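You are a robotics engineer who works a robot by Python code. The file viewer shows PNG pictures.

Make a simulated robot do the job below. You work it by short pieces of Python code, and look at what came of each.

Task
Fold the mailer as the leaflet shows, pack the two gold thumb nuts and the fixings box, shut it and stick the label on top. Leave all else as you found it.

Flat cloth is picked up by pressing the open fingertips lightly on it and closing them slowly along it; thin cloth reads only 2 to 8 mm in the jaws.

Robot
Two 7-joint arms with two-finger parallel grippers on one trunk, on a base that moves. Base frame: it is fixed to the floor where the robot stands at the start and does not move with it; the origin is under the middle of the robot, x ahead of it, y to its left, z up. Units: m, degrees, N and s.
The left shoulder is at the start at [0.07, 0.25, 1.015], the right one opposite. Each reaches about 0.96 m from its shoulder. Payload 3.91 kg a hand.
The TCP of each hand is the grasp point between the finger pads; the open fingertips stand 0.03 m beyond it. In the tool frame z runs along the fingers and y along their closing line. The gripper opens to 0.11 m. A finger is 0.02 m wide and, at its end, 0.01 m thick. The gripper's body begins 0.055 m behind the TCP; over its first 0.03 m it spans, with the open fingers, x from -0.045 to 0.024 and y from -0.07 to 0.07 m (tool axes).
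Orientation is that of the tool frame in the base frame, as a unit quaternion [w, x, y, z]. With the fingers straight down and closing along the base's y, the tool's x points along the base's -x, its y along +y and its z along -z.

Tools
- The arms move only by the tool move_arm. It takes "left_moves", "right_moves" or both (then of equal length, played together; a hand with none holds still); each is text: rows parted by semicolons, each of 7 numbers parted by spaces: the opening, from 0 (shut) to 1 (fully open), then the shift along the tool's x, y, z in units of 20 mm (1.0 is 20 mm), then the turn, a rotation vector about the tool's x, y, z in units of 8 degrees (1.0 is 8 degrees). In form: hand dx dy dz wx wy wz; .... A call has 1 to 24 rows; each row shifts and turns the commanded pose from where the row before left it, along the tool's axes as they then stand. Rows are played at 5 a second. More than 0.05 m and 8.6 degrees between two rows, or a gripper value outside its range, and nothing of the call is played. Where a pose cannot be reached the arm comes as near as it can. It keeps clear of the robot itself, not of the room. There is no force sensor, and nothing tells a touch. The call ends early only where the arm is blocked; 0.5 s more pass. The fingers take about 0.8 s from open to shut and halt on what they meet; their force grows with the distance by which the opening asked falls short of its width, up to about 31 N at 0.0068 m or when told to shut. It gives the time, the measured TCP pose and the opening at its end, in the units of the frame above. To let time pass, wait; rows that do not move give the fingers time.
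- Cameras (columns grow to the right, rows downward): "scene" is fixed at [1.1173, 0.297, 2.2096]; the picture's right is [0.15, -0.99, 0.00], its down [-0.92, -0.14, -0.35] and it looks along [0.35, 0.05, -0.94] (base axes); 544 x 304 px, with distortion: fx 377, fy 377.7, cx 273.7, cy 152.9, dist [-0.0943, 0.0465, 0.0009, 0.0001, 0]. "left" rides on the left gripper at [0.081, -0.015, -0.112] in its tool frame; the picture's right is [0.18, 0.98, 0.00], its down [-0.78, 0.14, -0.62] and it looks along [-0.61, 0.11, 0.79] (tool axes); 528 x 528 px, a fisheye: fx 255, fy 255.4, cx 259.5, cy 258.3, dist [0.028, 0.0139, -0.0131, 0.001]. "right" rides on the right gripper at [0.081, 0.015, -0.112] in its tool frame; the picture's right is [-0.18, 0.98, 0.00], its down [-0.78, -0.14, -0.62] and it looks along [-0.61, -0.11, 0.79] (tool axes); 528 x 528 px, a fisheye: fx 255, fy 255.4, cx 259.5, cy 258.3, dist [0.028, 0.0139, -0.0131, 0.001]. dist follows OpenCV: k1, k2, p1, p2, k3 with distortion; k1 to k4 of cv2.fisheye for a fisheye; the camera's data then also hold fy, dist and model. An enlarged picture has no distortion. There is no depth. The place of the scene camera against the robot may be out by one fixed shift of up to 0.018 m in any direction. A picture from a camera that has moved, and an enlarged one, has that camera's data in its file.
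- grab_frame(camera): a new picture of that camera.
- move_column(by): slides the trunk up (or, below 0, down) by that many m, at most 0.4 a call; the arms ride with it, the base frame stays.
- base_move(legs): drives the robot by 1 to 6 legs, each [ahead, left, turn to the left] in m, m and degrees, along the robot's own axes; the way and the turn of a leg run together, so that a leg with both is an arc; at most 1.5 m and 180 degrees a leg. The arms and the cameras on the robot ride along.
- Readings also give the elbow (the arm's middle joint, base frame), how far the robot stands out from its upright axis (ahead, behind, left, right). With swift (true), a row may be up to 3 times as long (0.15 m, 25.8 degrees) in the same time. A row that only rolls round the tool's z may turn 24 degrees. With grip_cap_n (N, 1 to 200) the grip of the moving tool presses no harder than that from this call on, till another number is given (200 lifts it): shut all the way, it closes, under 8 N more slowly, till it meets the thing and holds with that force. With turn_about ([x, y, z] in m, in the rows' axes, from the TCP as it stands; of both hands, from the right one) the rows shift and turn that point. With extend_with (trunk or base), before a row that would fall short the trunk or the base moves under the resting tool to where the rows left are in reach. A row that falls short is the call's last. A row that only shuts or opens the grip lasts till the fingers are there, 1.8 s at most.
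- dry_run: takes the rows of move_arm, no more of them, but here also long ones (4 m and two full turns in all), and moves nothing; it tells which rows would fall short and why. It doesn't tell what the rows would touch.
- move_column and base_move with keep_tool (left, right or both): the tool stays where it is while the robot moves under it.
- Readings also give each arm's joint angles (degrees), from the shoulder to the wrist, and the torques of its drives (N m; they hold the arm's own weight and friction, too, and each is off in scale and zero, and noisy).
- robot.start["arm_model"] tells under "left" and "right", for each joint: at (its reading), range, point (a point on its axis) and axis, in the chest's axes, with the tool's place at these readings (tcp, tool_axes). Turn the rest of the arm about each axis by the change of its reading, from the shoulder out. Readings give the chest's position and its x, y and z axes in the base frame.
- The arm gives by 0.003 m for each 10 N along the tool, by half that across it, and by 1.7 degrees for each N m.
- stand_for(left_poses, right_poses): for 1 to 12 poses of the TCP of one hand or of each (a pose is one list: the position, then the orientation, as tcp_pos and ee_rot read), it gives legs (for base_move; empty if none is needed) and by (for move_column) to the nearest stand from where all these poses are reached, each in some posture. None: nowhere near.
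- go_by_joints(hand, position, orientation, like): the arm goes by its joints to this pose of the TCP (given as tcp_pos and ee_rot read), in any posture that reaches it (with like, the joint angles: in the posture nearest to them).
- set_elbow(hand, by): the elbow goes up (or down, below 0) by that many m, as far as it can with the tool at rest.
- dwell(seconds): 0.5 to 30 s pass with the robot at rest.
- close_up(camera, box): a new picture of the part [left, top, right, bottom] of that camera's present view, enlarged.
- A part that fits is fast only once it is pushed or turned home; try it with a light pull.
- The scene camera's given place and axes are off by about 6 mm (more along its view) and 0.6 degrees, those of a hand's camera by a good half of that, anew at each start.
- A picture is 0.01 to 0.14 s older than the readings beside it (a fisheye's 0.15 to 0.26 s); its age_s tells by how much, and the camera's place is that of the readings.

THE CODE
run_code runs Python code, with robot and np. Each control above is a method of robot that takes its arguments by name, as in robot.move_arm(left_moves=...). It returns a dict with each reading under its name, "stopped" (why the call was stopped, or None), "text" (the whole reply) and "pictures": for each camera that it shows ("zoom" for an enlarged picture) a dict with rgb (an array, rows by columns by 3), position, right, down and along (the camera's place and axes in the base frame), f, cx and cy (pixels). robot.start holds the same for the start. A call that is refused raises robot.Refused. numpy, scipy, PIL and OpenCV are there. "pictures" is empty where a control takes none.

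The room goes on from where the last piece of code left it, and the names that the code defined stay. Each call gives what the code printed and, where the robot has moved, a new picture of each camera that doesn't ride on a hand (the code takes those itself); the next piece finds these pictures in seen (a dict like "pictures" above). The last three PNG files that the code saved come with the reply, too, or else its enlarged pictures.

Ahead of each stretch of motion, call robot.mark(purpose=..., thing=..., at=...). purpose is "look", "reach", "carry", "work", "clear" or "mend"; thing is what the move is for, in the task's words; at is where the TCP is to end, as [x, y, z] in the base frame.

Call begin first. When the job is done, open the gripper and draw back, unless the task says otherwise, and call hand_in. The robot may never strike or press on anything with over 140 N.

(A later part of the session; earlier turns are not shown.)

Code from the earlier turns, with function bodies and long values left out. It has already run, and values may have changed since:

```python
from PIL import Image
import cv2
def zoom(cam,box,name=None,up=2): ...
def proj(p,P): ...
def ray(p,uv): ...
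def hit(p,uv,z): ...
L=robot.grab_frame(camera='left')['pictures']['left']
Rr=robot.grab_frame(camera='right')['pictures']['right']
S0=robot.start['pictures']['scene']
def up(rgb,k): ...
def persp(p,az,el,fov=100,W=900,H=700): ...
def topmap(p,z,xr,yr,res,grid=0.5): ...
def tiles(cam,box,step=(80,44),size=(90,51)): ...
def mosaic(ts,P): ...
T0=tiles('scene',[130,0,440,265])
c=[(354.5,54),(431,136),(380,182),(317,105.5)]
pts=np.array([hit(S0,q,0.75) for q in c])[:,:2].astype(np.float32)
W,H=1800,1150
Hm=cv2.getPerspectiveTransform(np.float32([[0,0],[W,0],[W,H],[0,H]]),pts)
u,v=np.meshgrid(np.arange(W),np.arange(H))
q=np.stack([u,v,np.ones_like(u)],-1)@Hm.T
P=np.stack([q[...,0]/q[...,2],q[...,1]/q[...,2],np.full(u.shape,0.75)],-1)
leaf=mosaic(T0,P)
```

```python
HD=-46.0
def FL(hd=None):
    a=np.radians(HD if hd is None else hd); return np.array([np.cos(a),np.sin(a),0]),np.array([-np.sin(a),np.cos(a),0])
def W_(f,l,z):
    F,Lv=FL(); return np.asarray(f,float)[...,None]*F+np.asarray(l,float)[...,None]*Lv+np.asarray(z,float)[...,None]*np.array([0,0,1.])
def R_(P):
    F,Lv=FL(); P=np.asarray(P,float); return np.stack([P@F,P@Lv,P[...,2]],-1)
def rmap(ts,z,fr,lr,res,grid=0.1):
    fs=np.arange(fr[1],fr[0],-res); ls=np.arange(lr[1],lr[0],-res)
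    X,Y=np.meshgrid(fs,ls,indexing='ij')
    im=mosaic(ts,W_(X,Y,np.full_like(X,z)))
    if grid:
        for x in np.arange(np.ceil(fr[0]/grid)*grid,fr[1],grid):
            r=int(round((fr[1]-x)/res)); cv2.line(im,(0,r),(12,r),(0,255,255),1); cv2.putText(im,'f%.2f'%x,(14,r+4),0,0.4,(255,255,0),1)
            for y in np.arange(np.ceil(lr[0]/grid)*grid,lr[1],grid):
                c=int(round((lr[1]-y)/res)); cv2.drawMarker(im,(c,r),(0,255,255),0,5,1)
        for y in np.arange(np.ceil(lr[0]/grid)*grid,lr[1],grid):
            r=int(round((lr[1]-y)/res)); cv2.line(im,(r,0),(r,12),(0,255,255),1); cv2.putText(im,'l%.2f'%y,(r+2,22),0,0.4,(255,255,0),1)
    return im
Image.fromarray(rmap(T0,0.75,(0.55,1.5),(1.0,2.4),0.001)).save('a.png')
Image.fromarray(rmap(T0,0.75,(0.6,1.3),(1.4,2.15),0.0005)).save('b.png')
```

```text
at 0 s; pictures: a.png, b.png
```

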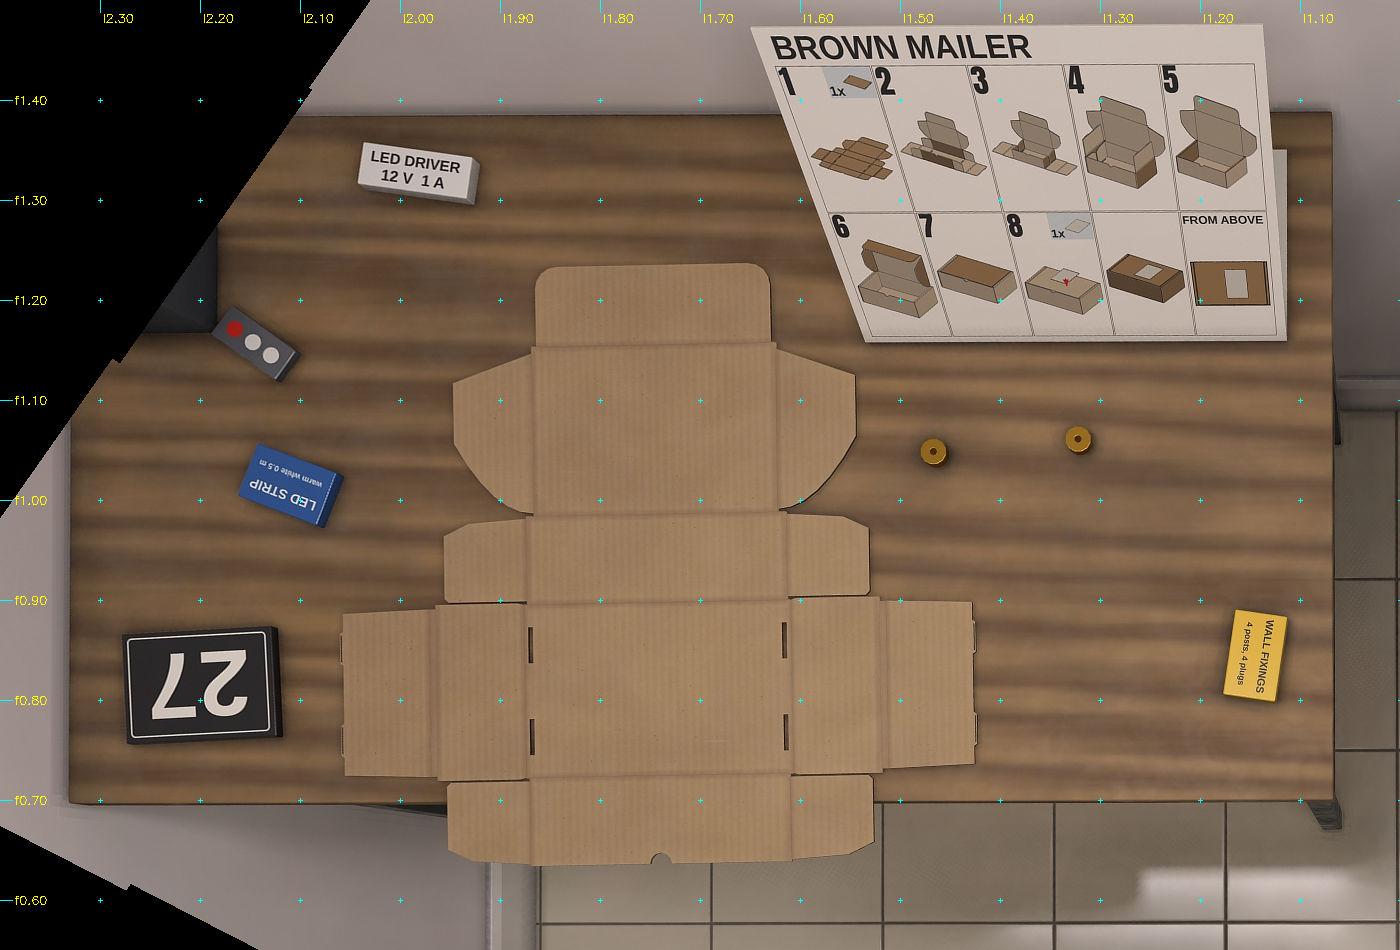

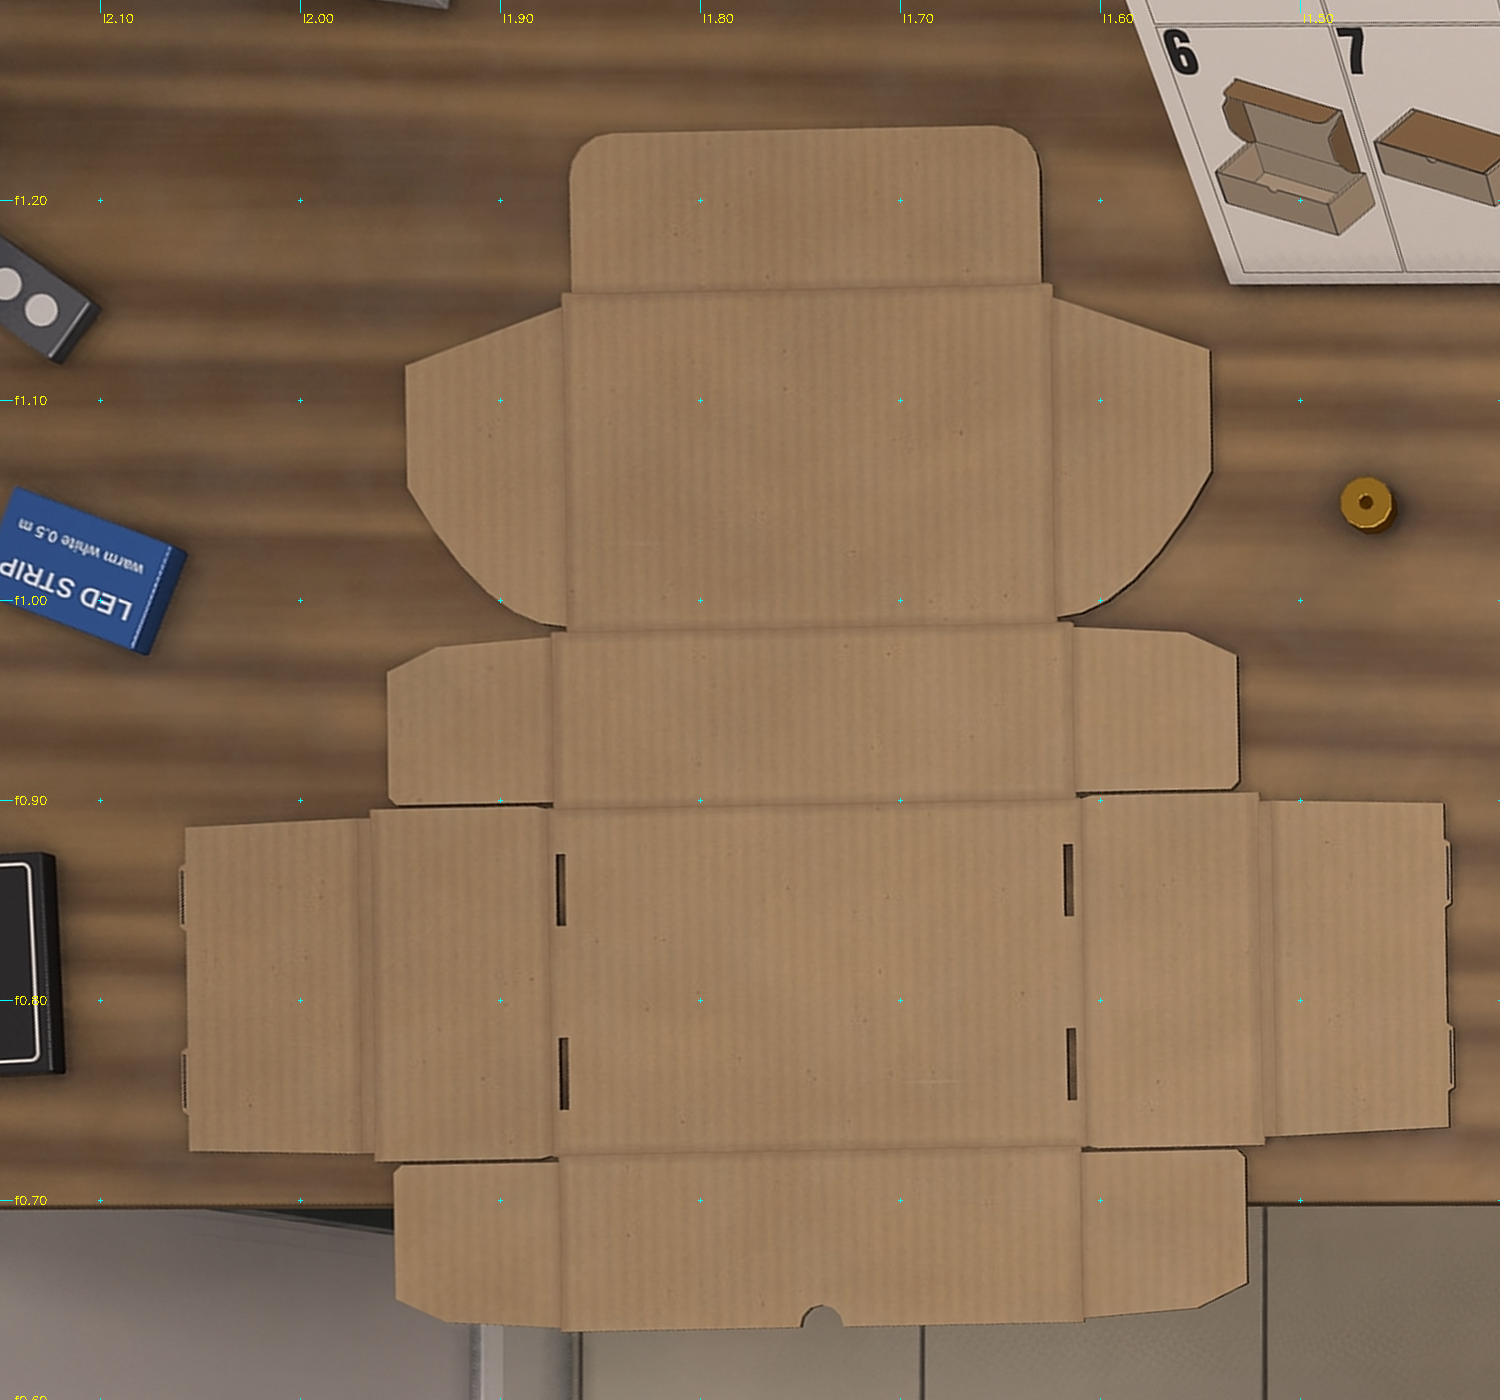

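```python
from scipy.spatial.transform import Rotation as Rot, Slerp
def q2R(q): return Rot.from_quat([q[1],q[2],q[3],q[0]]).as_matrix()
def R2q(R):
    q=Rot.from_matrix(R).as_quat(); return [q[3],q[0],q[1],q[2]]
def tri(obs):
    A=np.zeros((3,3));b=np.zeros(3)
    for p,uv in obs:
        d=ray(p,uv);M=np.eye(3)-np.outer(d,d);A+=M;b+=M@p['position']
    P=np.linalg.solve(A,b)
    return P,[float(np.linalg.norm(np.cross(P-p['position'],ray(p,uv)))) for p,uv in obs]
AM=robot.start['arm_model']
def fk(side,q):
    m=AM[side]; T=np.eye(4); pts=[]; axs=[]
    for i in range(7):
        p=np.array(m['point'][i]);a=np.array(m['axis'][i]);a=a/np.linalg.norm(a)
        pts.append(T[:3,:3]@p+T[:3,3]); axs.append(T[:3,:3]@a)
        R=Rot.from_rotvec(a*np.radians(q[i]-m['at'][i])).as_matrix()
        Ti=np.eye(4);Ti[:3,:3]=R;Ti[:3,3]=p-R@p;T=T@Ti
    return T[:3,:3]@np.array(m['tcp'])+T[:3,3],T[:3,:3]@np.array(m['tool_axes']).T,np.array(pts),np.array(axs)
print(fk('left',[0,0,0,2,0,0,0])[2].round(3),fk('left',[0,0,0,2,0,0,0])[:2])
# cabinet top corner: right cam (rot180, x2 coords 72,252) and scene (241.5,276.5)
def unrot(u,v,k=2): return (527-(u+.5)/k+.5,527-(v+.5)/k+.5)
P,e=tri([(Rr,unrot(72,252)),(S0,(243.5,277))]);print(R_(P),e)
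P,e=tri([(Rr,unrot(50,244)),(S0,(196,203.5))]);print(R_(P),e)
for uv in [(537,567),(160,772),(655,643),(890,922)]: print(R_(hit(L,unrot(*uv),0)))
r=robot.dry_run(left_moves="1 0 0 0 0 -5 0");print(r['text'])
Image.fromarray(rmap([L],0,(-2.2,1),(-0.5,2.6),0.004,0.5)).save('a.png')
Image.fromarray(rmap([S0],0,(-1,1.6),(0,2.6),0.003,0.5)).save('b.png')
```

```text
[[ 0.066  0.174  0.001]
 [ 0.066  0.249  0.001]
 [ 0.066  0.249 -0.119]
 [ 0.088  0.25  -0.399]
 [ 0.072  0.25  -0.518]
 [ 0.082  0.25  -0.77 ]
 [ 0.084  0.25  -0.825]] (array([ 0.08914889,  0.25006715, -0.95944085]), array([[-9.99270650e-01,  9.93217581e-06,  3.87952332e-02],
       [ 3.10698839e-05,  1.00000091e+00,  6.21175456e-04],
       [-3.87945551e-02,  6.31402532e-04, -9.99269575e-01]]))
[0.51402246 1.10923522 0.95031519] [6.743009977036464e-05, 6.743009977038551e-05]
[0.51501548 1.40252336 0.94985931] [0.0012442717434323297, 0.0012442717434323878]
[0.50709729 1.08967892 0.        ]
[-0.58347725  1.07804748  0.        ]
[0.61778556 0.75078756 0.        ]
[ 0.61233627 -0.11963907  0.        ]
every row is in reach
at 0 s; pictures: scene, a.png, b.png
```

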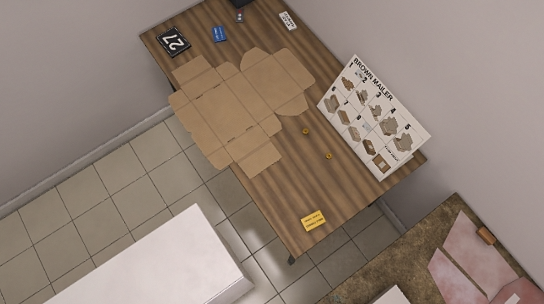

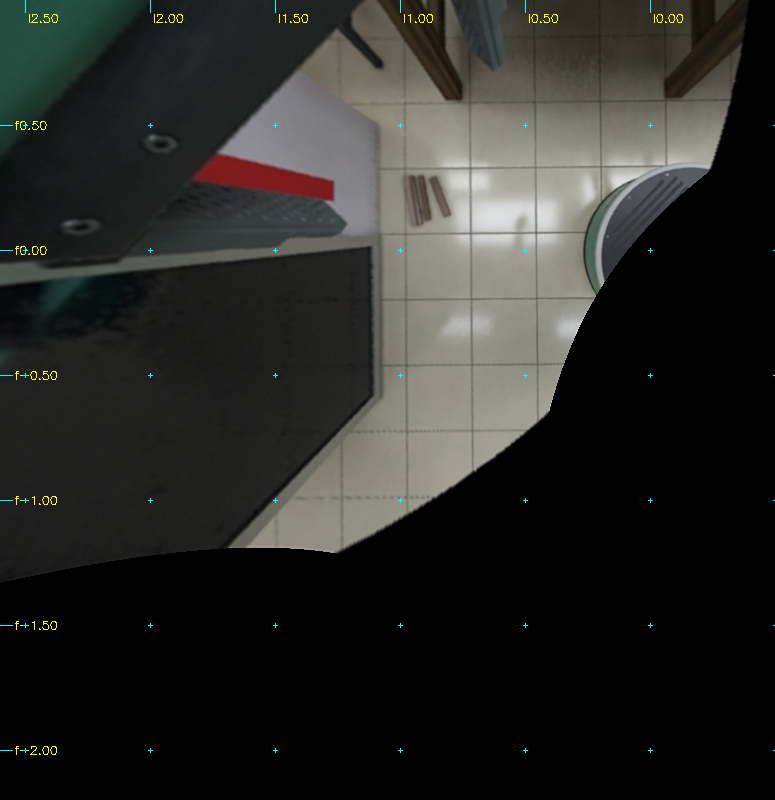

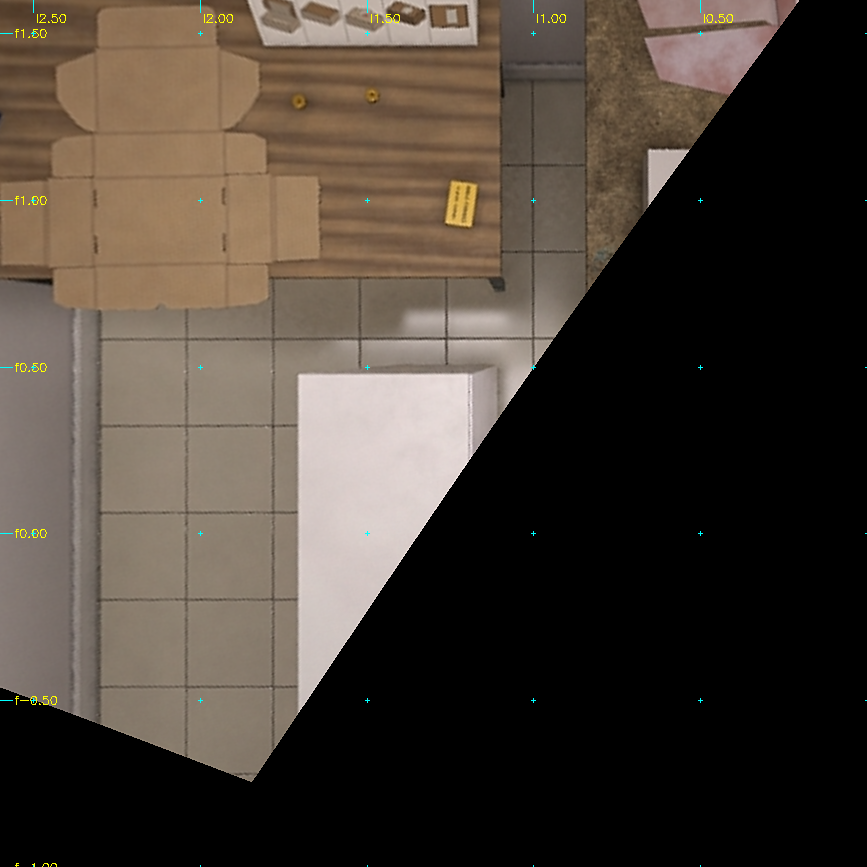

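```python
ST=dict(robot.start); LOG=[]
def upd(r,show=True):
    for k,v in r.items():
        if k not in('pictures',): ST[k]=v
    if r.get('stopped'): print('STOPPED:',r['stopped'])
    return r
def FR():
    F,Lv=FL(); return np.stack([F,Lv,[0,0,1.]],1)
def pose(s):  # room frame
    return R_(np.array(ST[s+'_tcp_pos'])), FR().T@q2R(ST[s+'_ee_rot'])
def ori(z,x):
    z=np.array(z,float);z/=np.linalg.norm(z);x=np.array(x,float);x=x-z*(x@z);x/=np.linalg.norm(x)
    return np.stack([x,np.cross(z,x),z],1)
def rot(ax,deg):
    ax={'f':[1,0,0],'l':[0,1,0],'z':[0,0,1]}.get(ax,ax) if isinstance(ax,str) else ax
    ax=np.array(ax,float); return Rot.from_rotvec(ax/np.linalg.norm(ax)*np.radians(deg)).as_matrix()
GRIP={'left':1.0,'right':1.0}
def rows_from(p,R,seq):
    out=[]
    for (p2,R2,g) in seq:
        d=R.T@(np.array(p2)-p)/0.02; w=np.degrees(Rot.from_matrix(R.T@R2).as_rotvec())/8
        out.append('%.4f %.4f %.4f %.4f %.4f %.4f %.4f'%(np.clip(g,0,1),*d,*w)); p,R=np.array(p2),R2
    return out
def nsteps(a,b,v,w):
    return max(1,int(np.ceil(np.linalg.norm(np.array(b[0])-a[0])/v-1e-6)),int(np.ceil(np.degrees(Rot.from_matrix(a[1].T@b[1]).magnitude())/w-1e-6)))
def lerp(a,b,n):
    rv=Rot.from_matrix(a[1].T@b[1]).as_rotvec()
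    return [(np.array(a[0])+(np.array(b[0])-a[0])*t,a[1]@Rot.from_rotvec(rv*t).as_matrix(),a[2]+(b[2]-a[2])*t) for t in np.arange(1,n+1)/n]
def status():
    b=ST['robot x, y, heading']; print('t',ST['time'],'base',R_([b[0],b[1],0])[:2].round(3),'hd',round(b[2]-HD,1),'chest z',ST['chest position'][2],'out',ST['stands out'])
    for s in('left','right'):
        p,R=pose(s); print(s,'p',p.round(4),'z',R[:,2].round(3),'x',R[:,0].round(3),'w',ST[s+'_grip_width'],'elb',R_(ST[s+'_elbow']).round(3),'q',ST[s+'_joint angles'])
def mark(purpose,thing,p): robot.mark(purpose=purpose,thing=thing,at=[float(x) for x in FR()@np.array(p,float)])
def RB(x,y,z):  # robot-relative point -> room
    b=ST['robot x, y, heading']; return R_([b[0],b[1],0])+rot('z',b[2]-HD)@np.array([x,y,z])
mark('reach','mailer (travel pose for the drive)',RB(0.48,0.28,1.32))
r=upd(robot.move_column(by=0.35)); print(r['text']); status()
Rt=rot('z',ST['robot x, y, heading'][2]-HD)@ori([1,0,-1],[-1,0,-1])
tg={'left':RB(0.50,0.20,1.10),'right':RB(0.50,-0.20,1.10)}
mv={}
for s in tg:
    p,R=pose(s); mv[s+'_moves']=';'.join(rows_from(p,R,lerp((p,R,1),(tg[s],Rt,1),7)))
print(robot.dry_run(**mv)['text'])
mark('reach','mailer (travel pose for the drive)',tg['left'])
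r=upd(robot.move_arm(**mv)); print(r['text']); status(); print(tg)
```

```text
time: 5.0
left_tcp_pos: [0.485, 0.2791, 1.3179]
left_ee_rot: [-0.002, -0.001, 1.0, -0.001]
left_grip_width: 0.1101
left_joint angles: [84.2, 54.9, -58.4, 117.3, -80.2, 115.3, -116.3]
left_joint torques: [17.97, 2.18, 9.3, -2.17, 0.0, 0.0, 0.33]
left_elbow: [0.3154, 0.5648, 1.3495]
right_tcp_pos: [0.5641, -0.1256, 1.2958]
right_ee_rot: [-0.001, 0.0, 1.0, -0.001]
right_grip_width: 0.1101
right_joint angles: [84.3, 30.3, -63.6, 101.4, -90.4, 114.0, -110.1]
right_joint torques: [27.3, 2.57, 13.11, -1.56, 0.41, -0.04, -0.11]
right_elbow: [0.4249, -0.4373, 1.3386]
trunk travel left (down, up): [-0.8, 0.14]
robot x, y, heading: [-0.0003, -0.0025, -0.1]
stands out: [0.616, 0.29, 0.651, 0.516]
chest position: [0.0058, -0.0002, 1.3619]
chest axes: [[1.0, 0.0, -0.0041], [0.0, 1.0, -0.0007], [0.0041, 0.0007, 1.0]]
t 5.0 base [ 0.002 -0.002] hd 45.9 chest z 1.3619 out [0.616, 0.29, 0.651, 0.516]
left p [0.1361 0.5428 1.3179] z [-0.001 -0.004 -1.   ] x [-0.693 -0.721  0.004] w 0.1101 elb [-0.187  0.619  1.35 ] q [84.2, 54.9, -58.4, 117.3, -80.2, 115.3, -116.3]
right p [0.4822 0.3185 1.2958] z [ 0.    -0.003 -1.   ] x [-0.695 -0.719  0.002] w 0.1101 elb [0.61  0.002 1.339] q [84.3, 30.3, -63.6, 101.4, -90.4, 114.0, -110.1]
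every row is in reach
time: 7.6
left_tcp_pos: [0.5002, 0.1953, 1.1016]
left_ee_rot: [0.384, 0.0, 0.923, -0.001]
left_grip_width: 0.1101
left_joint angles: [63.0, 53.5, -85.5, 136.8, -158.6, 84.6, -94.9]
left_joint torques: [15.41, 5.84, 8.85, 3.59, -0.74, -0.11, 0.35]
left_elbow: [0.2961, 0.5617, 1.2465]
right_tcp_pos: [0.4976, -0.2016, 1.1013]
right_ee_rot: [0.384, 0.002, 0.923, 0.0]
right_grip_width: 0.1101
right_joint angles: [65.0, 55.0, -88.4, 137.2, -158.9, 83.1, -93.5]
right_joint torques: [16.37, 8.31, 10.33, 1.37, -0.53, -0.21, -0.16]
right_elbow: [0.2916, -0.5643, 1.2546]
left joints allow a turn about the tool's z of: [120.0, -280.0]
right joints allow a turn about the tool's z of: [280.0, -120.0]
trunk travel left (down, up): [-0.8, 0.14]
robot x, y, heading: [-0.0003, -0.0025, -0.1]
stands out: [0.529, 0.29, 0.63, 0.635]
chest position: [0.0029, 0.0, 1.3593]
chest axes: [[1.0, -0.0001, -0.003], [0.0001, 1.0, 0.0], [0.003, 0.0, 1.0]]
t 7.6 base [ 0.002 -0.002] hd 45.9 chest z 1.3593 out [0.529, 0.29, 0.63, 0.635]
left p [0.207  0.4955 1.1016] z [ 0.494  0.509 -0.705] x [-0.489 -0.508 -0.709] w 0.1101 elb [-0.198  0.603  1.246] q [63.0, 53.5, -85.5, 136.8, -158.6, 84.6, -94.9]
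right p [0.4907 0.2179 1.1013] z [ 0.494  0.509 -0.705] x [-0.492 -0.504 -0.709] w 0.1101 elb [ 0.608 -0.182  1.255] q [65.0, 55.0, -88.4, 137.2, -158.9, 83.1, -93.5]
{'left': array([0.20592109, 0.49629326, 1.1       ]), 'right': array([0.49317161, 0.21792814, 1.1       ])}
at 8 s; pictures: scene
```

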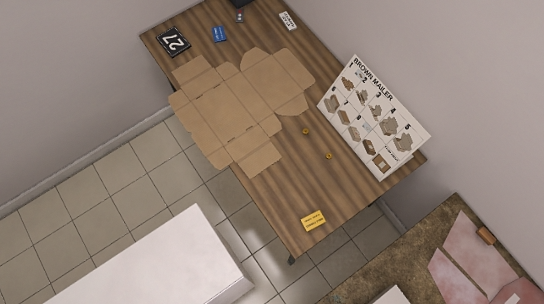

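```python
from scipy.optimize import least_squares
def chest():
    return R_(np.array(ST['chest position'])), FR().T@np.array(ST['chest axes']).T
def ik(side,p,R,q0,ch=None,elb=None,welb=0.3,wq=2e-5):
    cp,cR=ch if ch is not None else chest()
    pc=cR.T@(np.array(p)-cp); Rc=cR.T@R
    rg=np.array(AM[side]['range']); q0=np.clip(q0,rg[:,0]+.01,rg[:,1]-.01)
    def f(q):
        t,Rt,pts,_=fk(side,q)
        e=[*(t-pc),*(0.3*Rot.from_matrix(Rc.T@Rt).as_rotvec()),*(wq*(q-q0))]
        if elb is not None: e+=list(np.atleast_1d(welb*elb(cp+cR@pts[3])))
        return np.array(e)
    s=least_squares(f,q0,bounds=(rg[:,0],rg[:,1]),x_scale=50)
    t,Rt,pts,_=fk(side,s.x)
    return s.x,np.linalg.norm(s.fun[:6]),pts@cR.T+cp
for s in('left','right'):
    p,R=pose(s); q=np.array(ST[s+'_joint angles'])
    for ze in (1.2,1.1,1.05,1.0,0.98,0.96):
        q,e,pts=ik(s,p,R,q,elb=lambda E:E[2]-ze)
        cp,cR=chest(); print(s,ze,q.round(0),round(e,4),(cR.T@(pts[3]-cp)).round(3))
```

```text
left 1.2 [  51.   52.  -72.  136. -160.   87. -103.] 0.0 [ 0.273  0.553 -0.158]
left 1.1 [  30.   44.  -48.  136. -164.   92. -120.] 0.0038 [ 0.229  0.517 -0.249]
left 1.05 [  25.   40.  -40.  136. -164.   93. -126.] 0.0107 [ 0.213  0.497 -0.277]
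left 1.0 [  21.   36.  -34.  136. -164.   94. -132.] 0.0172 [ 0.2    0.478 -0.299]
left 0.98 [  20.   35.  -32.  136. -164.   95. -134.] 0.0197 [ 0.195  0.47  -0.307]
left 0.96 [  18.   34.  -30.  136. -164.   95. -136.] 0.0221 [ 0.19   0.463 -0.314]
right 1.2 [  50.   53.  -71.  137. -160.   87. -103.] 0.0 [ 0.267 -0.558 -0.158]
right 1.1 [  29.   45.  -47.  137. -164.   92. -120.] 0.0038 [ 0.223 -0.521 -0.249]
right 1.05 [  24.   41.  -39.  136. -164.   93. -126.] 0.0106 [ 0.208 -0.501 -0.278]
right 1.0 [  20.   37.  -33.  136. -164.   94. -133.] 0.0171 [ 0.194 -0.481 -0.301]
right 0.98 [  19.   35.  -30.  136. -164.   95. -135.] 0.0196 [ 0.189 -0.473 -0.309]
right 0.96 [  17.   34.  -28.  136. -164.   95. -137.] 0.022 [ 0.185 -0.465 -0.316]
at 8 s; pictures: none, as the robot has not moved
```

```python
cp,cR=chest()
QT={}
for s,sg in(('left',1),('right',-1)):
    p=RB(0.56,sg*0.2,1.10)
    for yy in (0.30,0.34):
        q,e,pts=ik(s,p,Rt,np.array([0,10,0,110,0,-70,0.]),elb=lambda E:(cR.T@(E-cp))[1]-sg*yy)
        print(s,q.round(0),round(e,4),(cR.T@(pts[3]-cp)).round(3))
    QT[s]=(p,q)
L=robot.grab_frame(camera='left')['pictures']['left']
Rr=robot.grab_frame(camera='right')['pictures']['right']
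Image.fromarray(np.hstack([np.rot90(L['rgb'],2),np.rot90(Rr['rgb'],2)])).save('h.png')
```

```text
left [ 13.   8. -14. 127.  -1. -94.  16.] 0.0 [ 0.177  0.3   -0.381]
left [ 15.  14. -18. 127.   3. -94.  23.] 0.0 [ 0.187  0.34  -0.37 ]
right [ 13.   8. -13. 127.  -1. -94.  15.] 0.0 [ 0.175 -0.3   -0.382]
right [ 15.  14. -17. 127.   3. -94.  22.] 0.0 [ 0.184 -0.34  -0.372]
at 8 s; pictures: h.png
```

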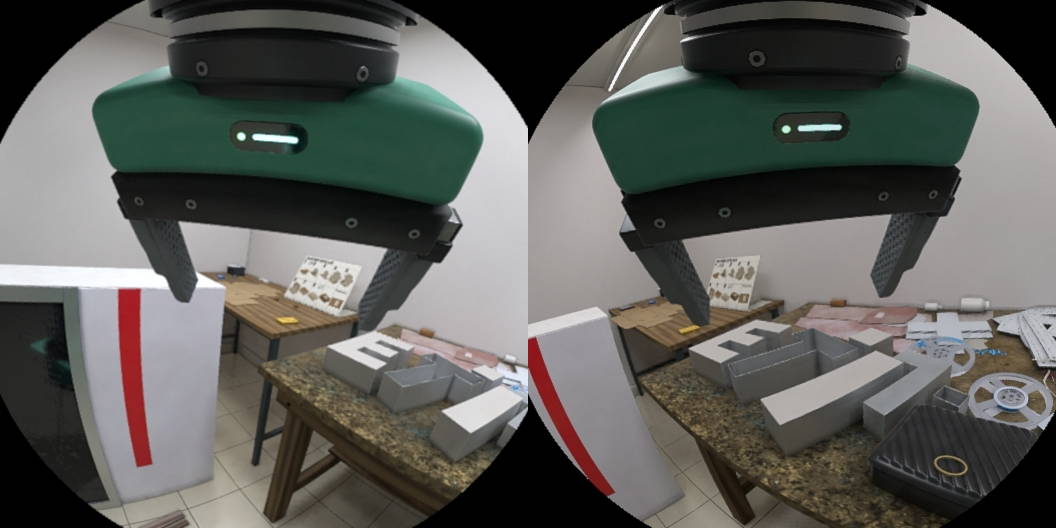

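```python
zl=zoom('left',[255,215,345,275]); 
up(np.rot90(zl['rgb'],2).copy(),2).save('a.png')
def gbj(s,p,R,like=None):
    kw=dict(hand=s,position=[float(x) for x in FR()@np.array(p)],orientation=[float(x) for x in R2q(FR()@R)])
    if like is not None: kw['like']=[float(x) for x in like]
    return upd(robot.go_by_joints(**kw))
for s in('left','right'):
    p,q=QT[s]; q=q.copy(); q[1]=11;q[2]=-15;q[4]=1;q[6]=19
    mark('reach','mailer (elbows in for the drive)',p)
    r=gbj(s,p,Rt,q)
status()
```

```text
t 17.0 base [ 0.002 -0.002] hd 45.9 chest z 1.3663 out [0.588, 0.29, 0.599, 0.604]
left p [0.2482 0.5391 1.1003] z [ 0.487  0.511 -0.708] x [-0.492 -0.51  -0.706] w 0.1101 elb [-0.189  0.55   1.14 ] q [38.0, 43.9, -52.8, 127.2, 18.4, -86.5, 61.5]
right p [0.5338 0.2612 1.0987] z [ 0.492  0.506 -0.708] x [-0.496 -0.505 -0.706] w 0.1101 elb [ 0.555 -0.175  1.139] q [37.2, 44.9, -51.9, 127.4, 18.9, -85.7, 61.2]
at 17 s; pictures: scene, a.png
```

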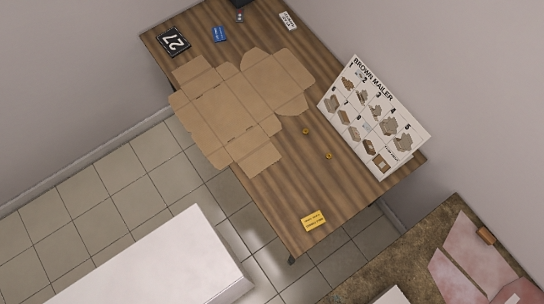

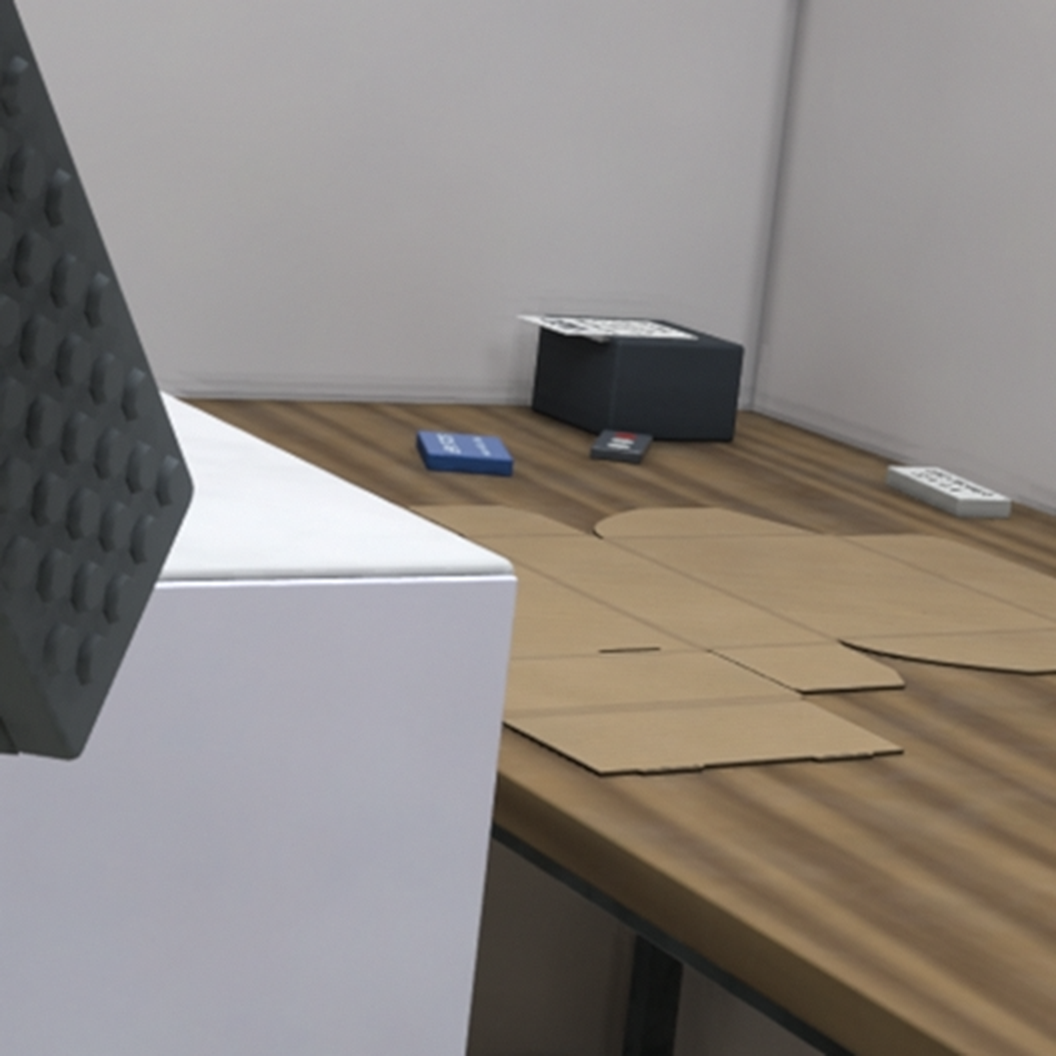

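```python
for s in('left','right'):
    r=upd(robot.set_elbow(hand=s,by=-0.15))
print(r['text']);status()
```

```text
time: 20.5
left_tcp_pos: [0.5606, 0.1961, 1.1006]
left_ee_rot: [0.381, 0.0, 0.924, 0.0]
left_grip_width: 0.1101
left_joint angles: [13.6, 11.9, -16.9, 127.2, 0.9, -93.8, 20.6]
left_joint torques: [12.41, 2.19, 3.39, 6.54, -0.24, 0.56, 0.31]
left_elbow: [0.1821, 0.3269, 0.9854]
right_tcp_pos: [0.5597, -0.2045, 1.0993]
right_ee_rot: [0.382, 0.002, 0.924, -0.001]
right_grip_width: 0.1101
right_joint angles: [14.1, 15.5, -18.1, 127.4, 3.3, -93.3, 23.8]
right_joint torques: [14.46, 6.31, 3.57, 4.36, -0.17, 0.37, -0.11]
right_elbow: [0.1797, -0.3534, 0.9925]
trunk travel left (down, up): [-0.8, 0.14]
robot x, y, heading: [-0.0003, -0.0025, -0.1]
stands out: [0.589, 0.29, 0.396, 0.423]
chest position: [0.0041, 0.0001, 1.3648]
chest axes: [[1.0, -0.0001, -0.0028], [0.0001, 1.0, 0.0002], [0.0028, -0.0002, 1.0]]
t 20.5 base [ 0.002 -0.002] hd 45.9 chest z 1.3648 out [0.589, 0.29, 0.396, 0.423]
left p [0.2484 0.5395 1.1006] z [ 0.49   0.507 -0.709] x [-0.493 -0.51  -0.705] w 0.1101 elb [-0.109  0.358  0.985] q [13.6, 11.9, -16.9, 127.2, 0.9, -93.8, 20.6]
right p [0.5359 0.2606 1.0993] z [ 0.493  0.506 -0.708] x [-0.494 -0.507 -0.706] w 0.1101 elb [ 0.379 -0.116  0.992] q [14.1, 15.5, -18.1, 127.4, 3.3, -93.3, 23.8]
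at 20 s; pictures: scene
```

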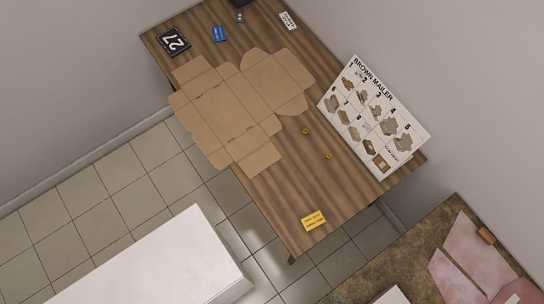

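```python
def hands(save=None,k=1.5):
    global L,Rr
    L=robot.grab_frame(camera='left')['pictures']['left']
    Rr=robot.grab_frame(camera='right')['pictures']['right']
    if save: up(np.hstack([np.rot90(L['rgb'],2),np.rot90(Rr['rgb'],2)]),k).save(save)
    return L,Rr
mark('reach','mailer (drive round the cabinet)',[-0.6,0.2,1.1])
r=upd(robot.base_move(legs=[[0,0,100]])); status()
hands('h.png')
```

```text
t 25.1 base [0.001 0.   ] hd 145.8 chest z 1.3656 out [0.589, 0.29, 0.396, 0.424]
left p [-0.5734  0.1552  1.101 ] z [-0.581  0.401 -0.709] x [ 0.583 -0.402 -0.705] w 0.1101 elb [-0.334 -0.168  0.987] q [13.6, 11.9, -16.9, 127.2, 0.9, -93.8, 20.6]
right p [-0.346   0.4853  1.0996] z [-0.58   0.402 -0.709] x [ 0.582 -0.405 -0.706] w 0.1101 elb [0.048 0.393 0.994] q [14.2, 15.6, -18.2, 127.4, 3.2, -93.3, 23.9]
at 25 s; pictures: scene, h.png
```

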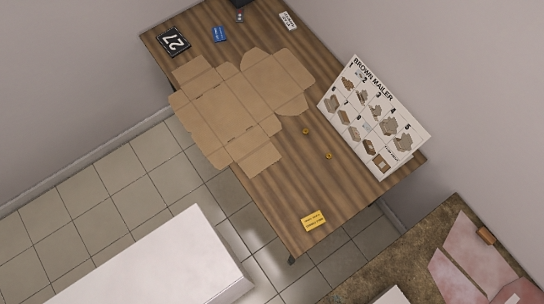

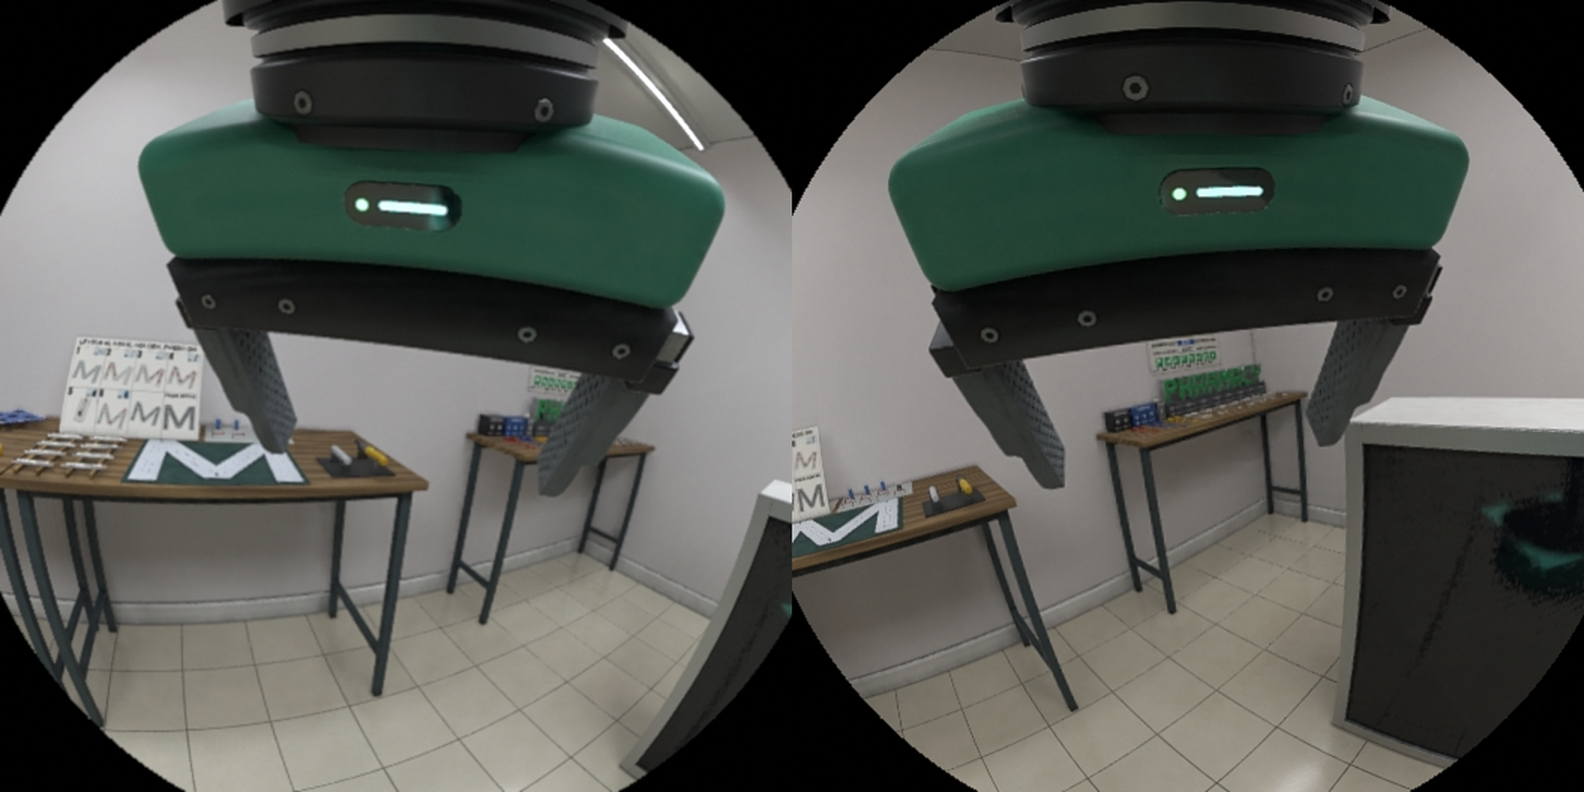

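```python
k=1.5
def ul(u,v): return unrot(u,v,k)
def ur(u,v): return unrot(u-792,v,k)
for n,a,b in [('bench1 corner',(428,486),(1016,500)),('bench2 near corner',(522,459),(1140,443)),('bench2 far corner',(654,447),(1307,394)),('cab top',(785,497),(1350,424))]:
    P,e=tri([(L,ul(*a)),(Rr,ur(*b))]);print(n,R_(P).round(3),np.round(e,3))
for uv in [(377,694),(100,724),(484,622),(612,570),(632,775)]: print(R_(hit(L,ul(*uv),0)).round(3))
for uv in [(1074,709),(1172,613),(1305,522),(1335,724)]: print(R_(hit(Rr,ur(*uv),0)).round(3))
Image.fromarray(np.hstack([rmap([p],0,(-2.6,0.2),(-0.5,2.6),0.004,0.5) for p in (L,Rr)])).save('a.png')
```

```text
bench1 corner [-1.205  0.596  0.814] [0.007 0.007]
bench2 near corner [-1.393  1.116  0.815] [0.011 0.011]
bench2 far corner [-1.41   2.276  0.81 ] [0.001 0.001]
cab top [-0.509  0.95   0.981] [0.001 0.001]
[-1.253  0.566  0.   ]
[-1.25  -0.348  0.   ]
[-1.45   1.184  0.   ]
[-1.448  2.253  0.   ]
[-0.522  1.09   0.   ]
[-1.268  0.561  0.   ]
[-1.465  1.169  0.   ]
[-1.468  2.255  0.   ]
[-0.584  1.09   0.   ]
at 25 s; pictures: a.png
```

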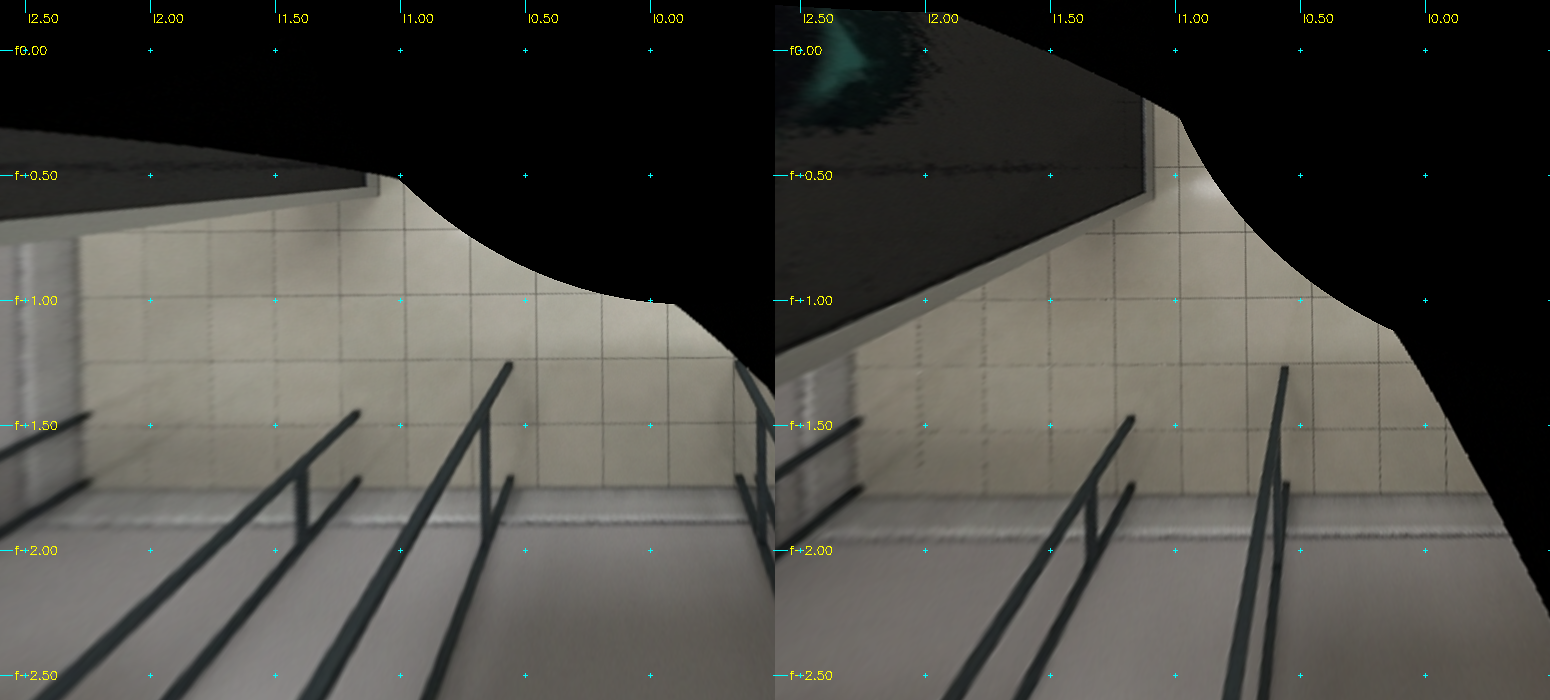

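```python
def bpose():
    b=ST['robot x, y, heading']; p=R_([b[0],b[1],0]); return np.array([p[0],p[1],b[2]-HD])
def leg(a,b):
    th=np.radians(b[2]-a[2]); d=rot('z',-a[2])[:2,:2]@(np.array(b[:2])-a[:2])
    if abs(th)>1e-6: d=rot('z',-np.degrees(th)/2)[:2,:2]@d*(th/2)/np.sin(th/2)
    return [float(d[0]),float(d[1]),float(b[2]-a[2])]
def drive(*wps,**kw):
    a=bpose(); legs=[]
    for w in wps: legs.append(leg(a,np.array(w,float))); a=np.array(w,float)
    print(np.round(legs,3).tolist())
    return upd(robot.base_move(legs=legs,**kw))
mark('reach','mailer (drive round the cabinet)',[-0.9,1.0,1.2])
upd(robot.move_column(by=0.09))
r=drive((-0.66,0.52,132)); status()
hands('h.png')
```

```text
[[0.841, 0.044, -13.7]]
t 31.9 base [-0.649  0.51 ] hd 132.4 chest z 1.4548 out [0.587, 0.29, 0.396, 0.423]
left p [-1.1746  0.7927  1.1915] z [-0.475  0.521 -0.709] x [ 0.477 -0.524 -0.705] w 0.1101 elb [-1.013  0.424  1.078] q [13.5, 11.9, -16.9, 127.3, 0.9, -93.8, 20.5]
right p [-0.8761  1.063   1.1903] z [-0.474  0.526 -0.706] x [ 0.471 -0.526 -0.708] w 0.1101 elb [-0.515  0.879  1.088] q [14.1, 15.5, -18.1, 127.5, 3.2, -93.3, 23.9]
at 32 s; pictures: scene, h.png
```

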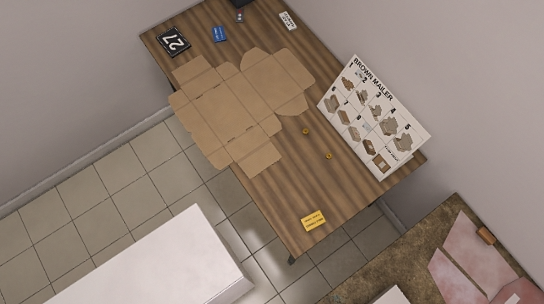

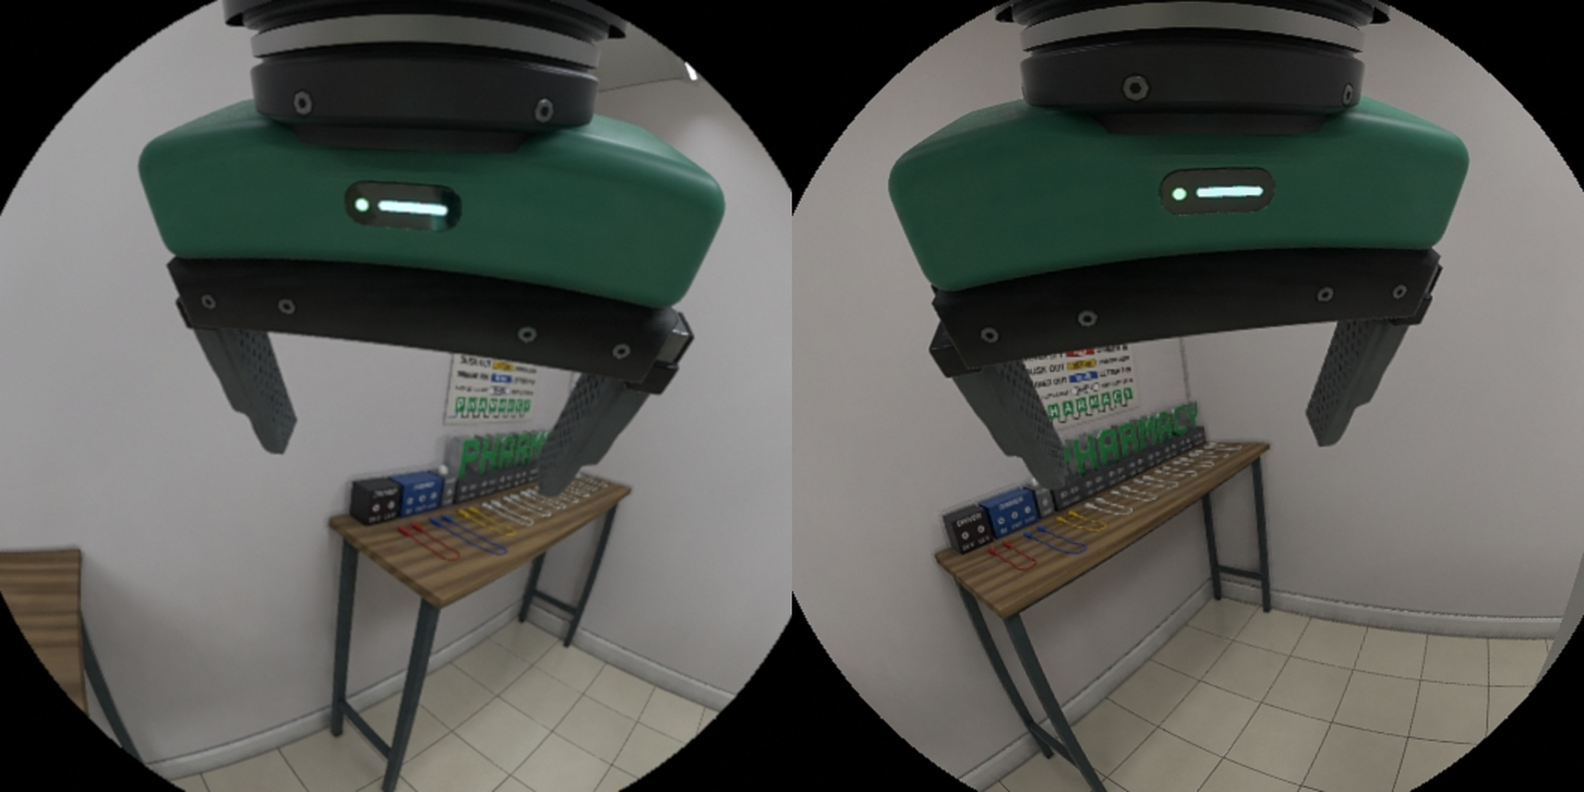

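```python
def simpath(wps):
    a=bpose(); out=[]
    for w in wps:
        lg=leg(a,np.array(w,float)); c=a.copy()
        for i in range(40):
            c[2]+=lg[2]/80; c[:2]+=rot('z',c[2])[:2,:2]@np.array(lg[:2])/40; c[2]+=lg[2]/80; out.append(c.copy())
        a=np.array(w,float)
    return np.array(out)
def dbox(P,f0,f1,l0,l1): return np.hypot(np.maximum(0,np.maximum(f0-P[:,0],P[:,0]-f1)),np.maximum(0,np.maximum(l0-P[:,1],P[:,1]-l1)))
wps=[(-0.92,0.88,108),(-0.99,1.40,58),(-0.58,1.82,0),(-0.12,1.79,0)]
Pp=simpath(wps)
print('cab',dbox(Pp,-.59,.515,1.09,1.40).min()-.29,'b1',dbox(Pp,-2,-1.21,-1,.6).min()-.29,'b2',dbox(Pp,-2,-1.40,1.12,2.3).min()-.29)
print('wall',2.33-max(max(c[1]+(rot('z',c[2])@np.array([x,y,0]))[1] for x,y in[(0.59,0.27),(0.2,0.40),(0.59,-.27)]) for c in Pp))
mark('reach','mailer (drive up the corridor)',[0.44,1.8,1.19])
r=drive(*wps); status()
hands('h.png')
```

```text
cab 0.07173250661205588 b1 0.09548487324275134 b2 0.09181087302345087
wall 0.10964095349891512
[[0.459, 0.049, -24.4], [0.524, 0.137, -50.0], [0.587, 0.176, -58.0], [0.46, -0.03, 0.0]]
t 44.8 base [-0.147  1.851] hd 3.0 chest z 1.4544 out [0.588, 0.29, 0.396, 0.423]
left p [0.4035 2.0762 1.1902] z [ 0.706  0.038 -0.707] x [-0.706 -0.038 -0.707] w 0.1101 elb [0.017 2.185 1.078] q [13.5, 11.9, -16.9, 127.2, 0.9, -93.7, 20.5]
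right p [0.4239 1.6758 1.1899] z [ 0.706  0.037 -0.707] x [-0.706 -0.036 -0.707] w 0.1101 elb [0.056 1.509 1.085] q [14.1, 15.5, -18.1, 127.4, 3.2, -93.3, 23.9]
at 45 s; pictures: scene, h.png
```

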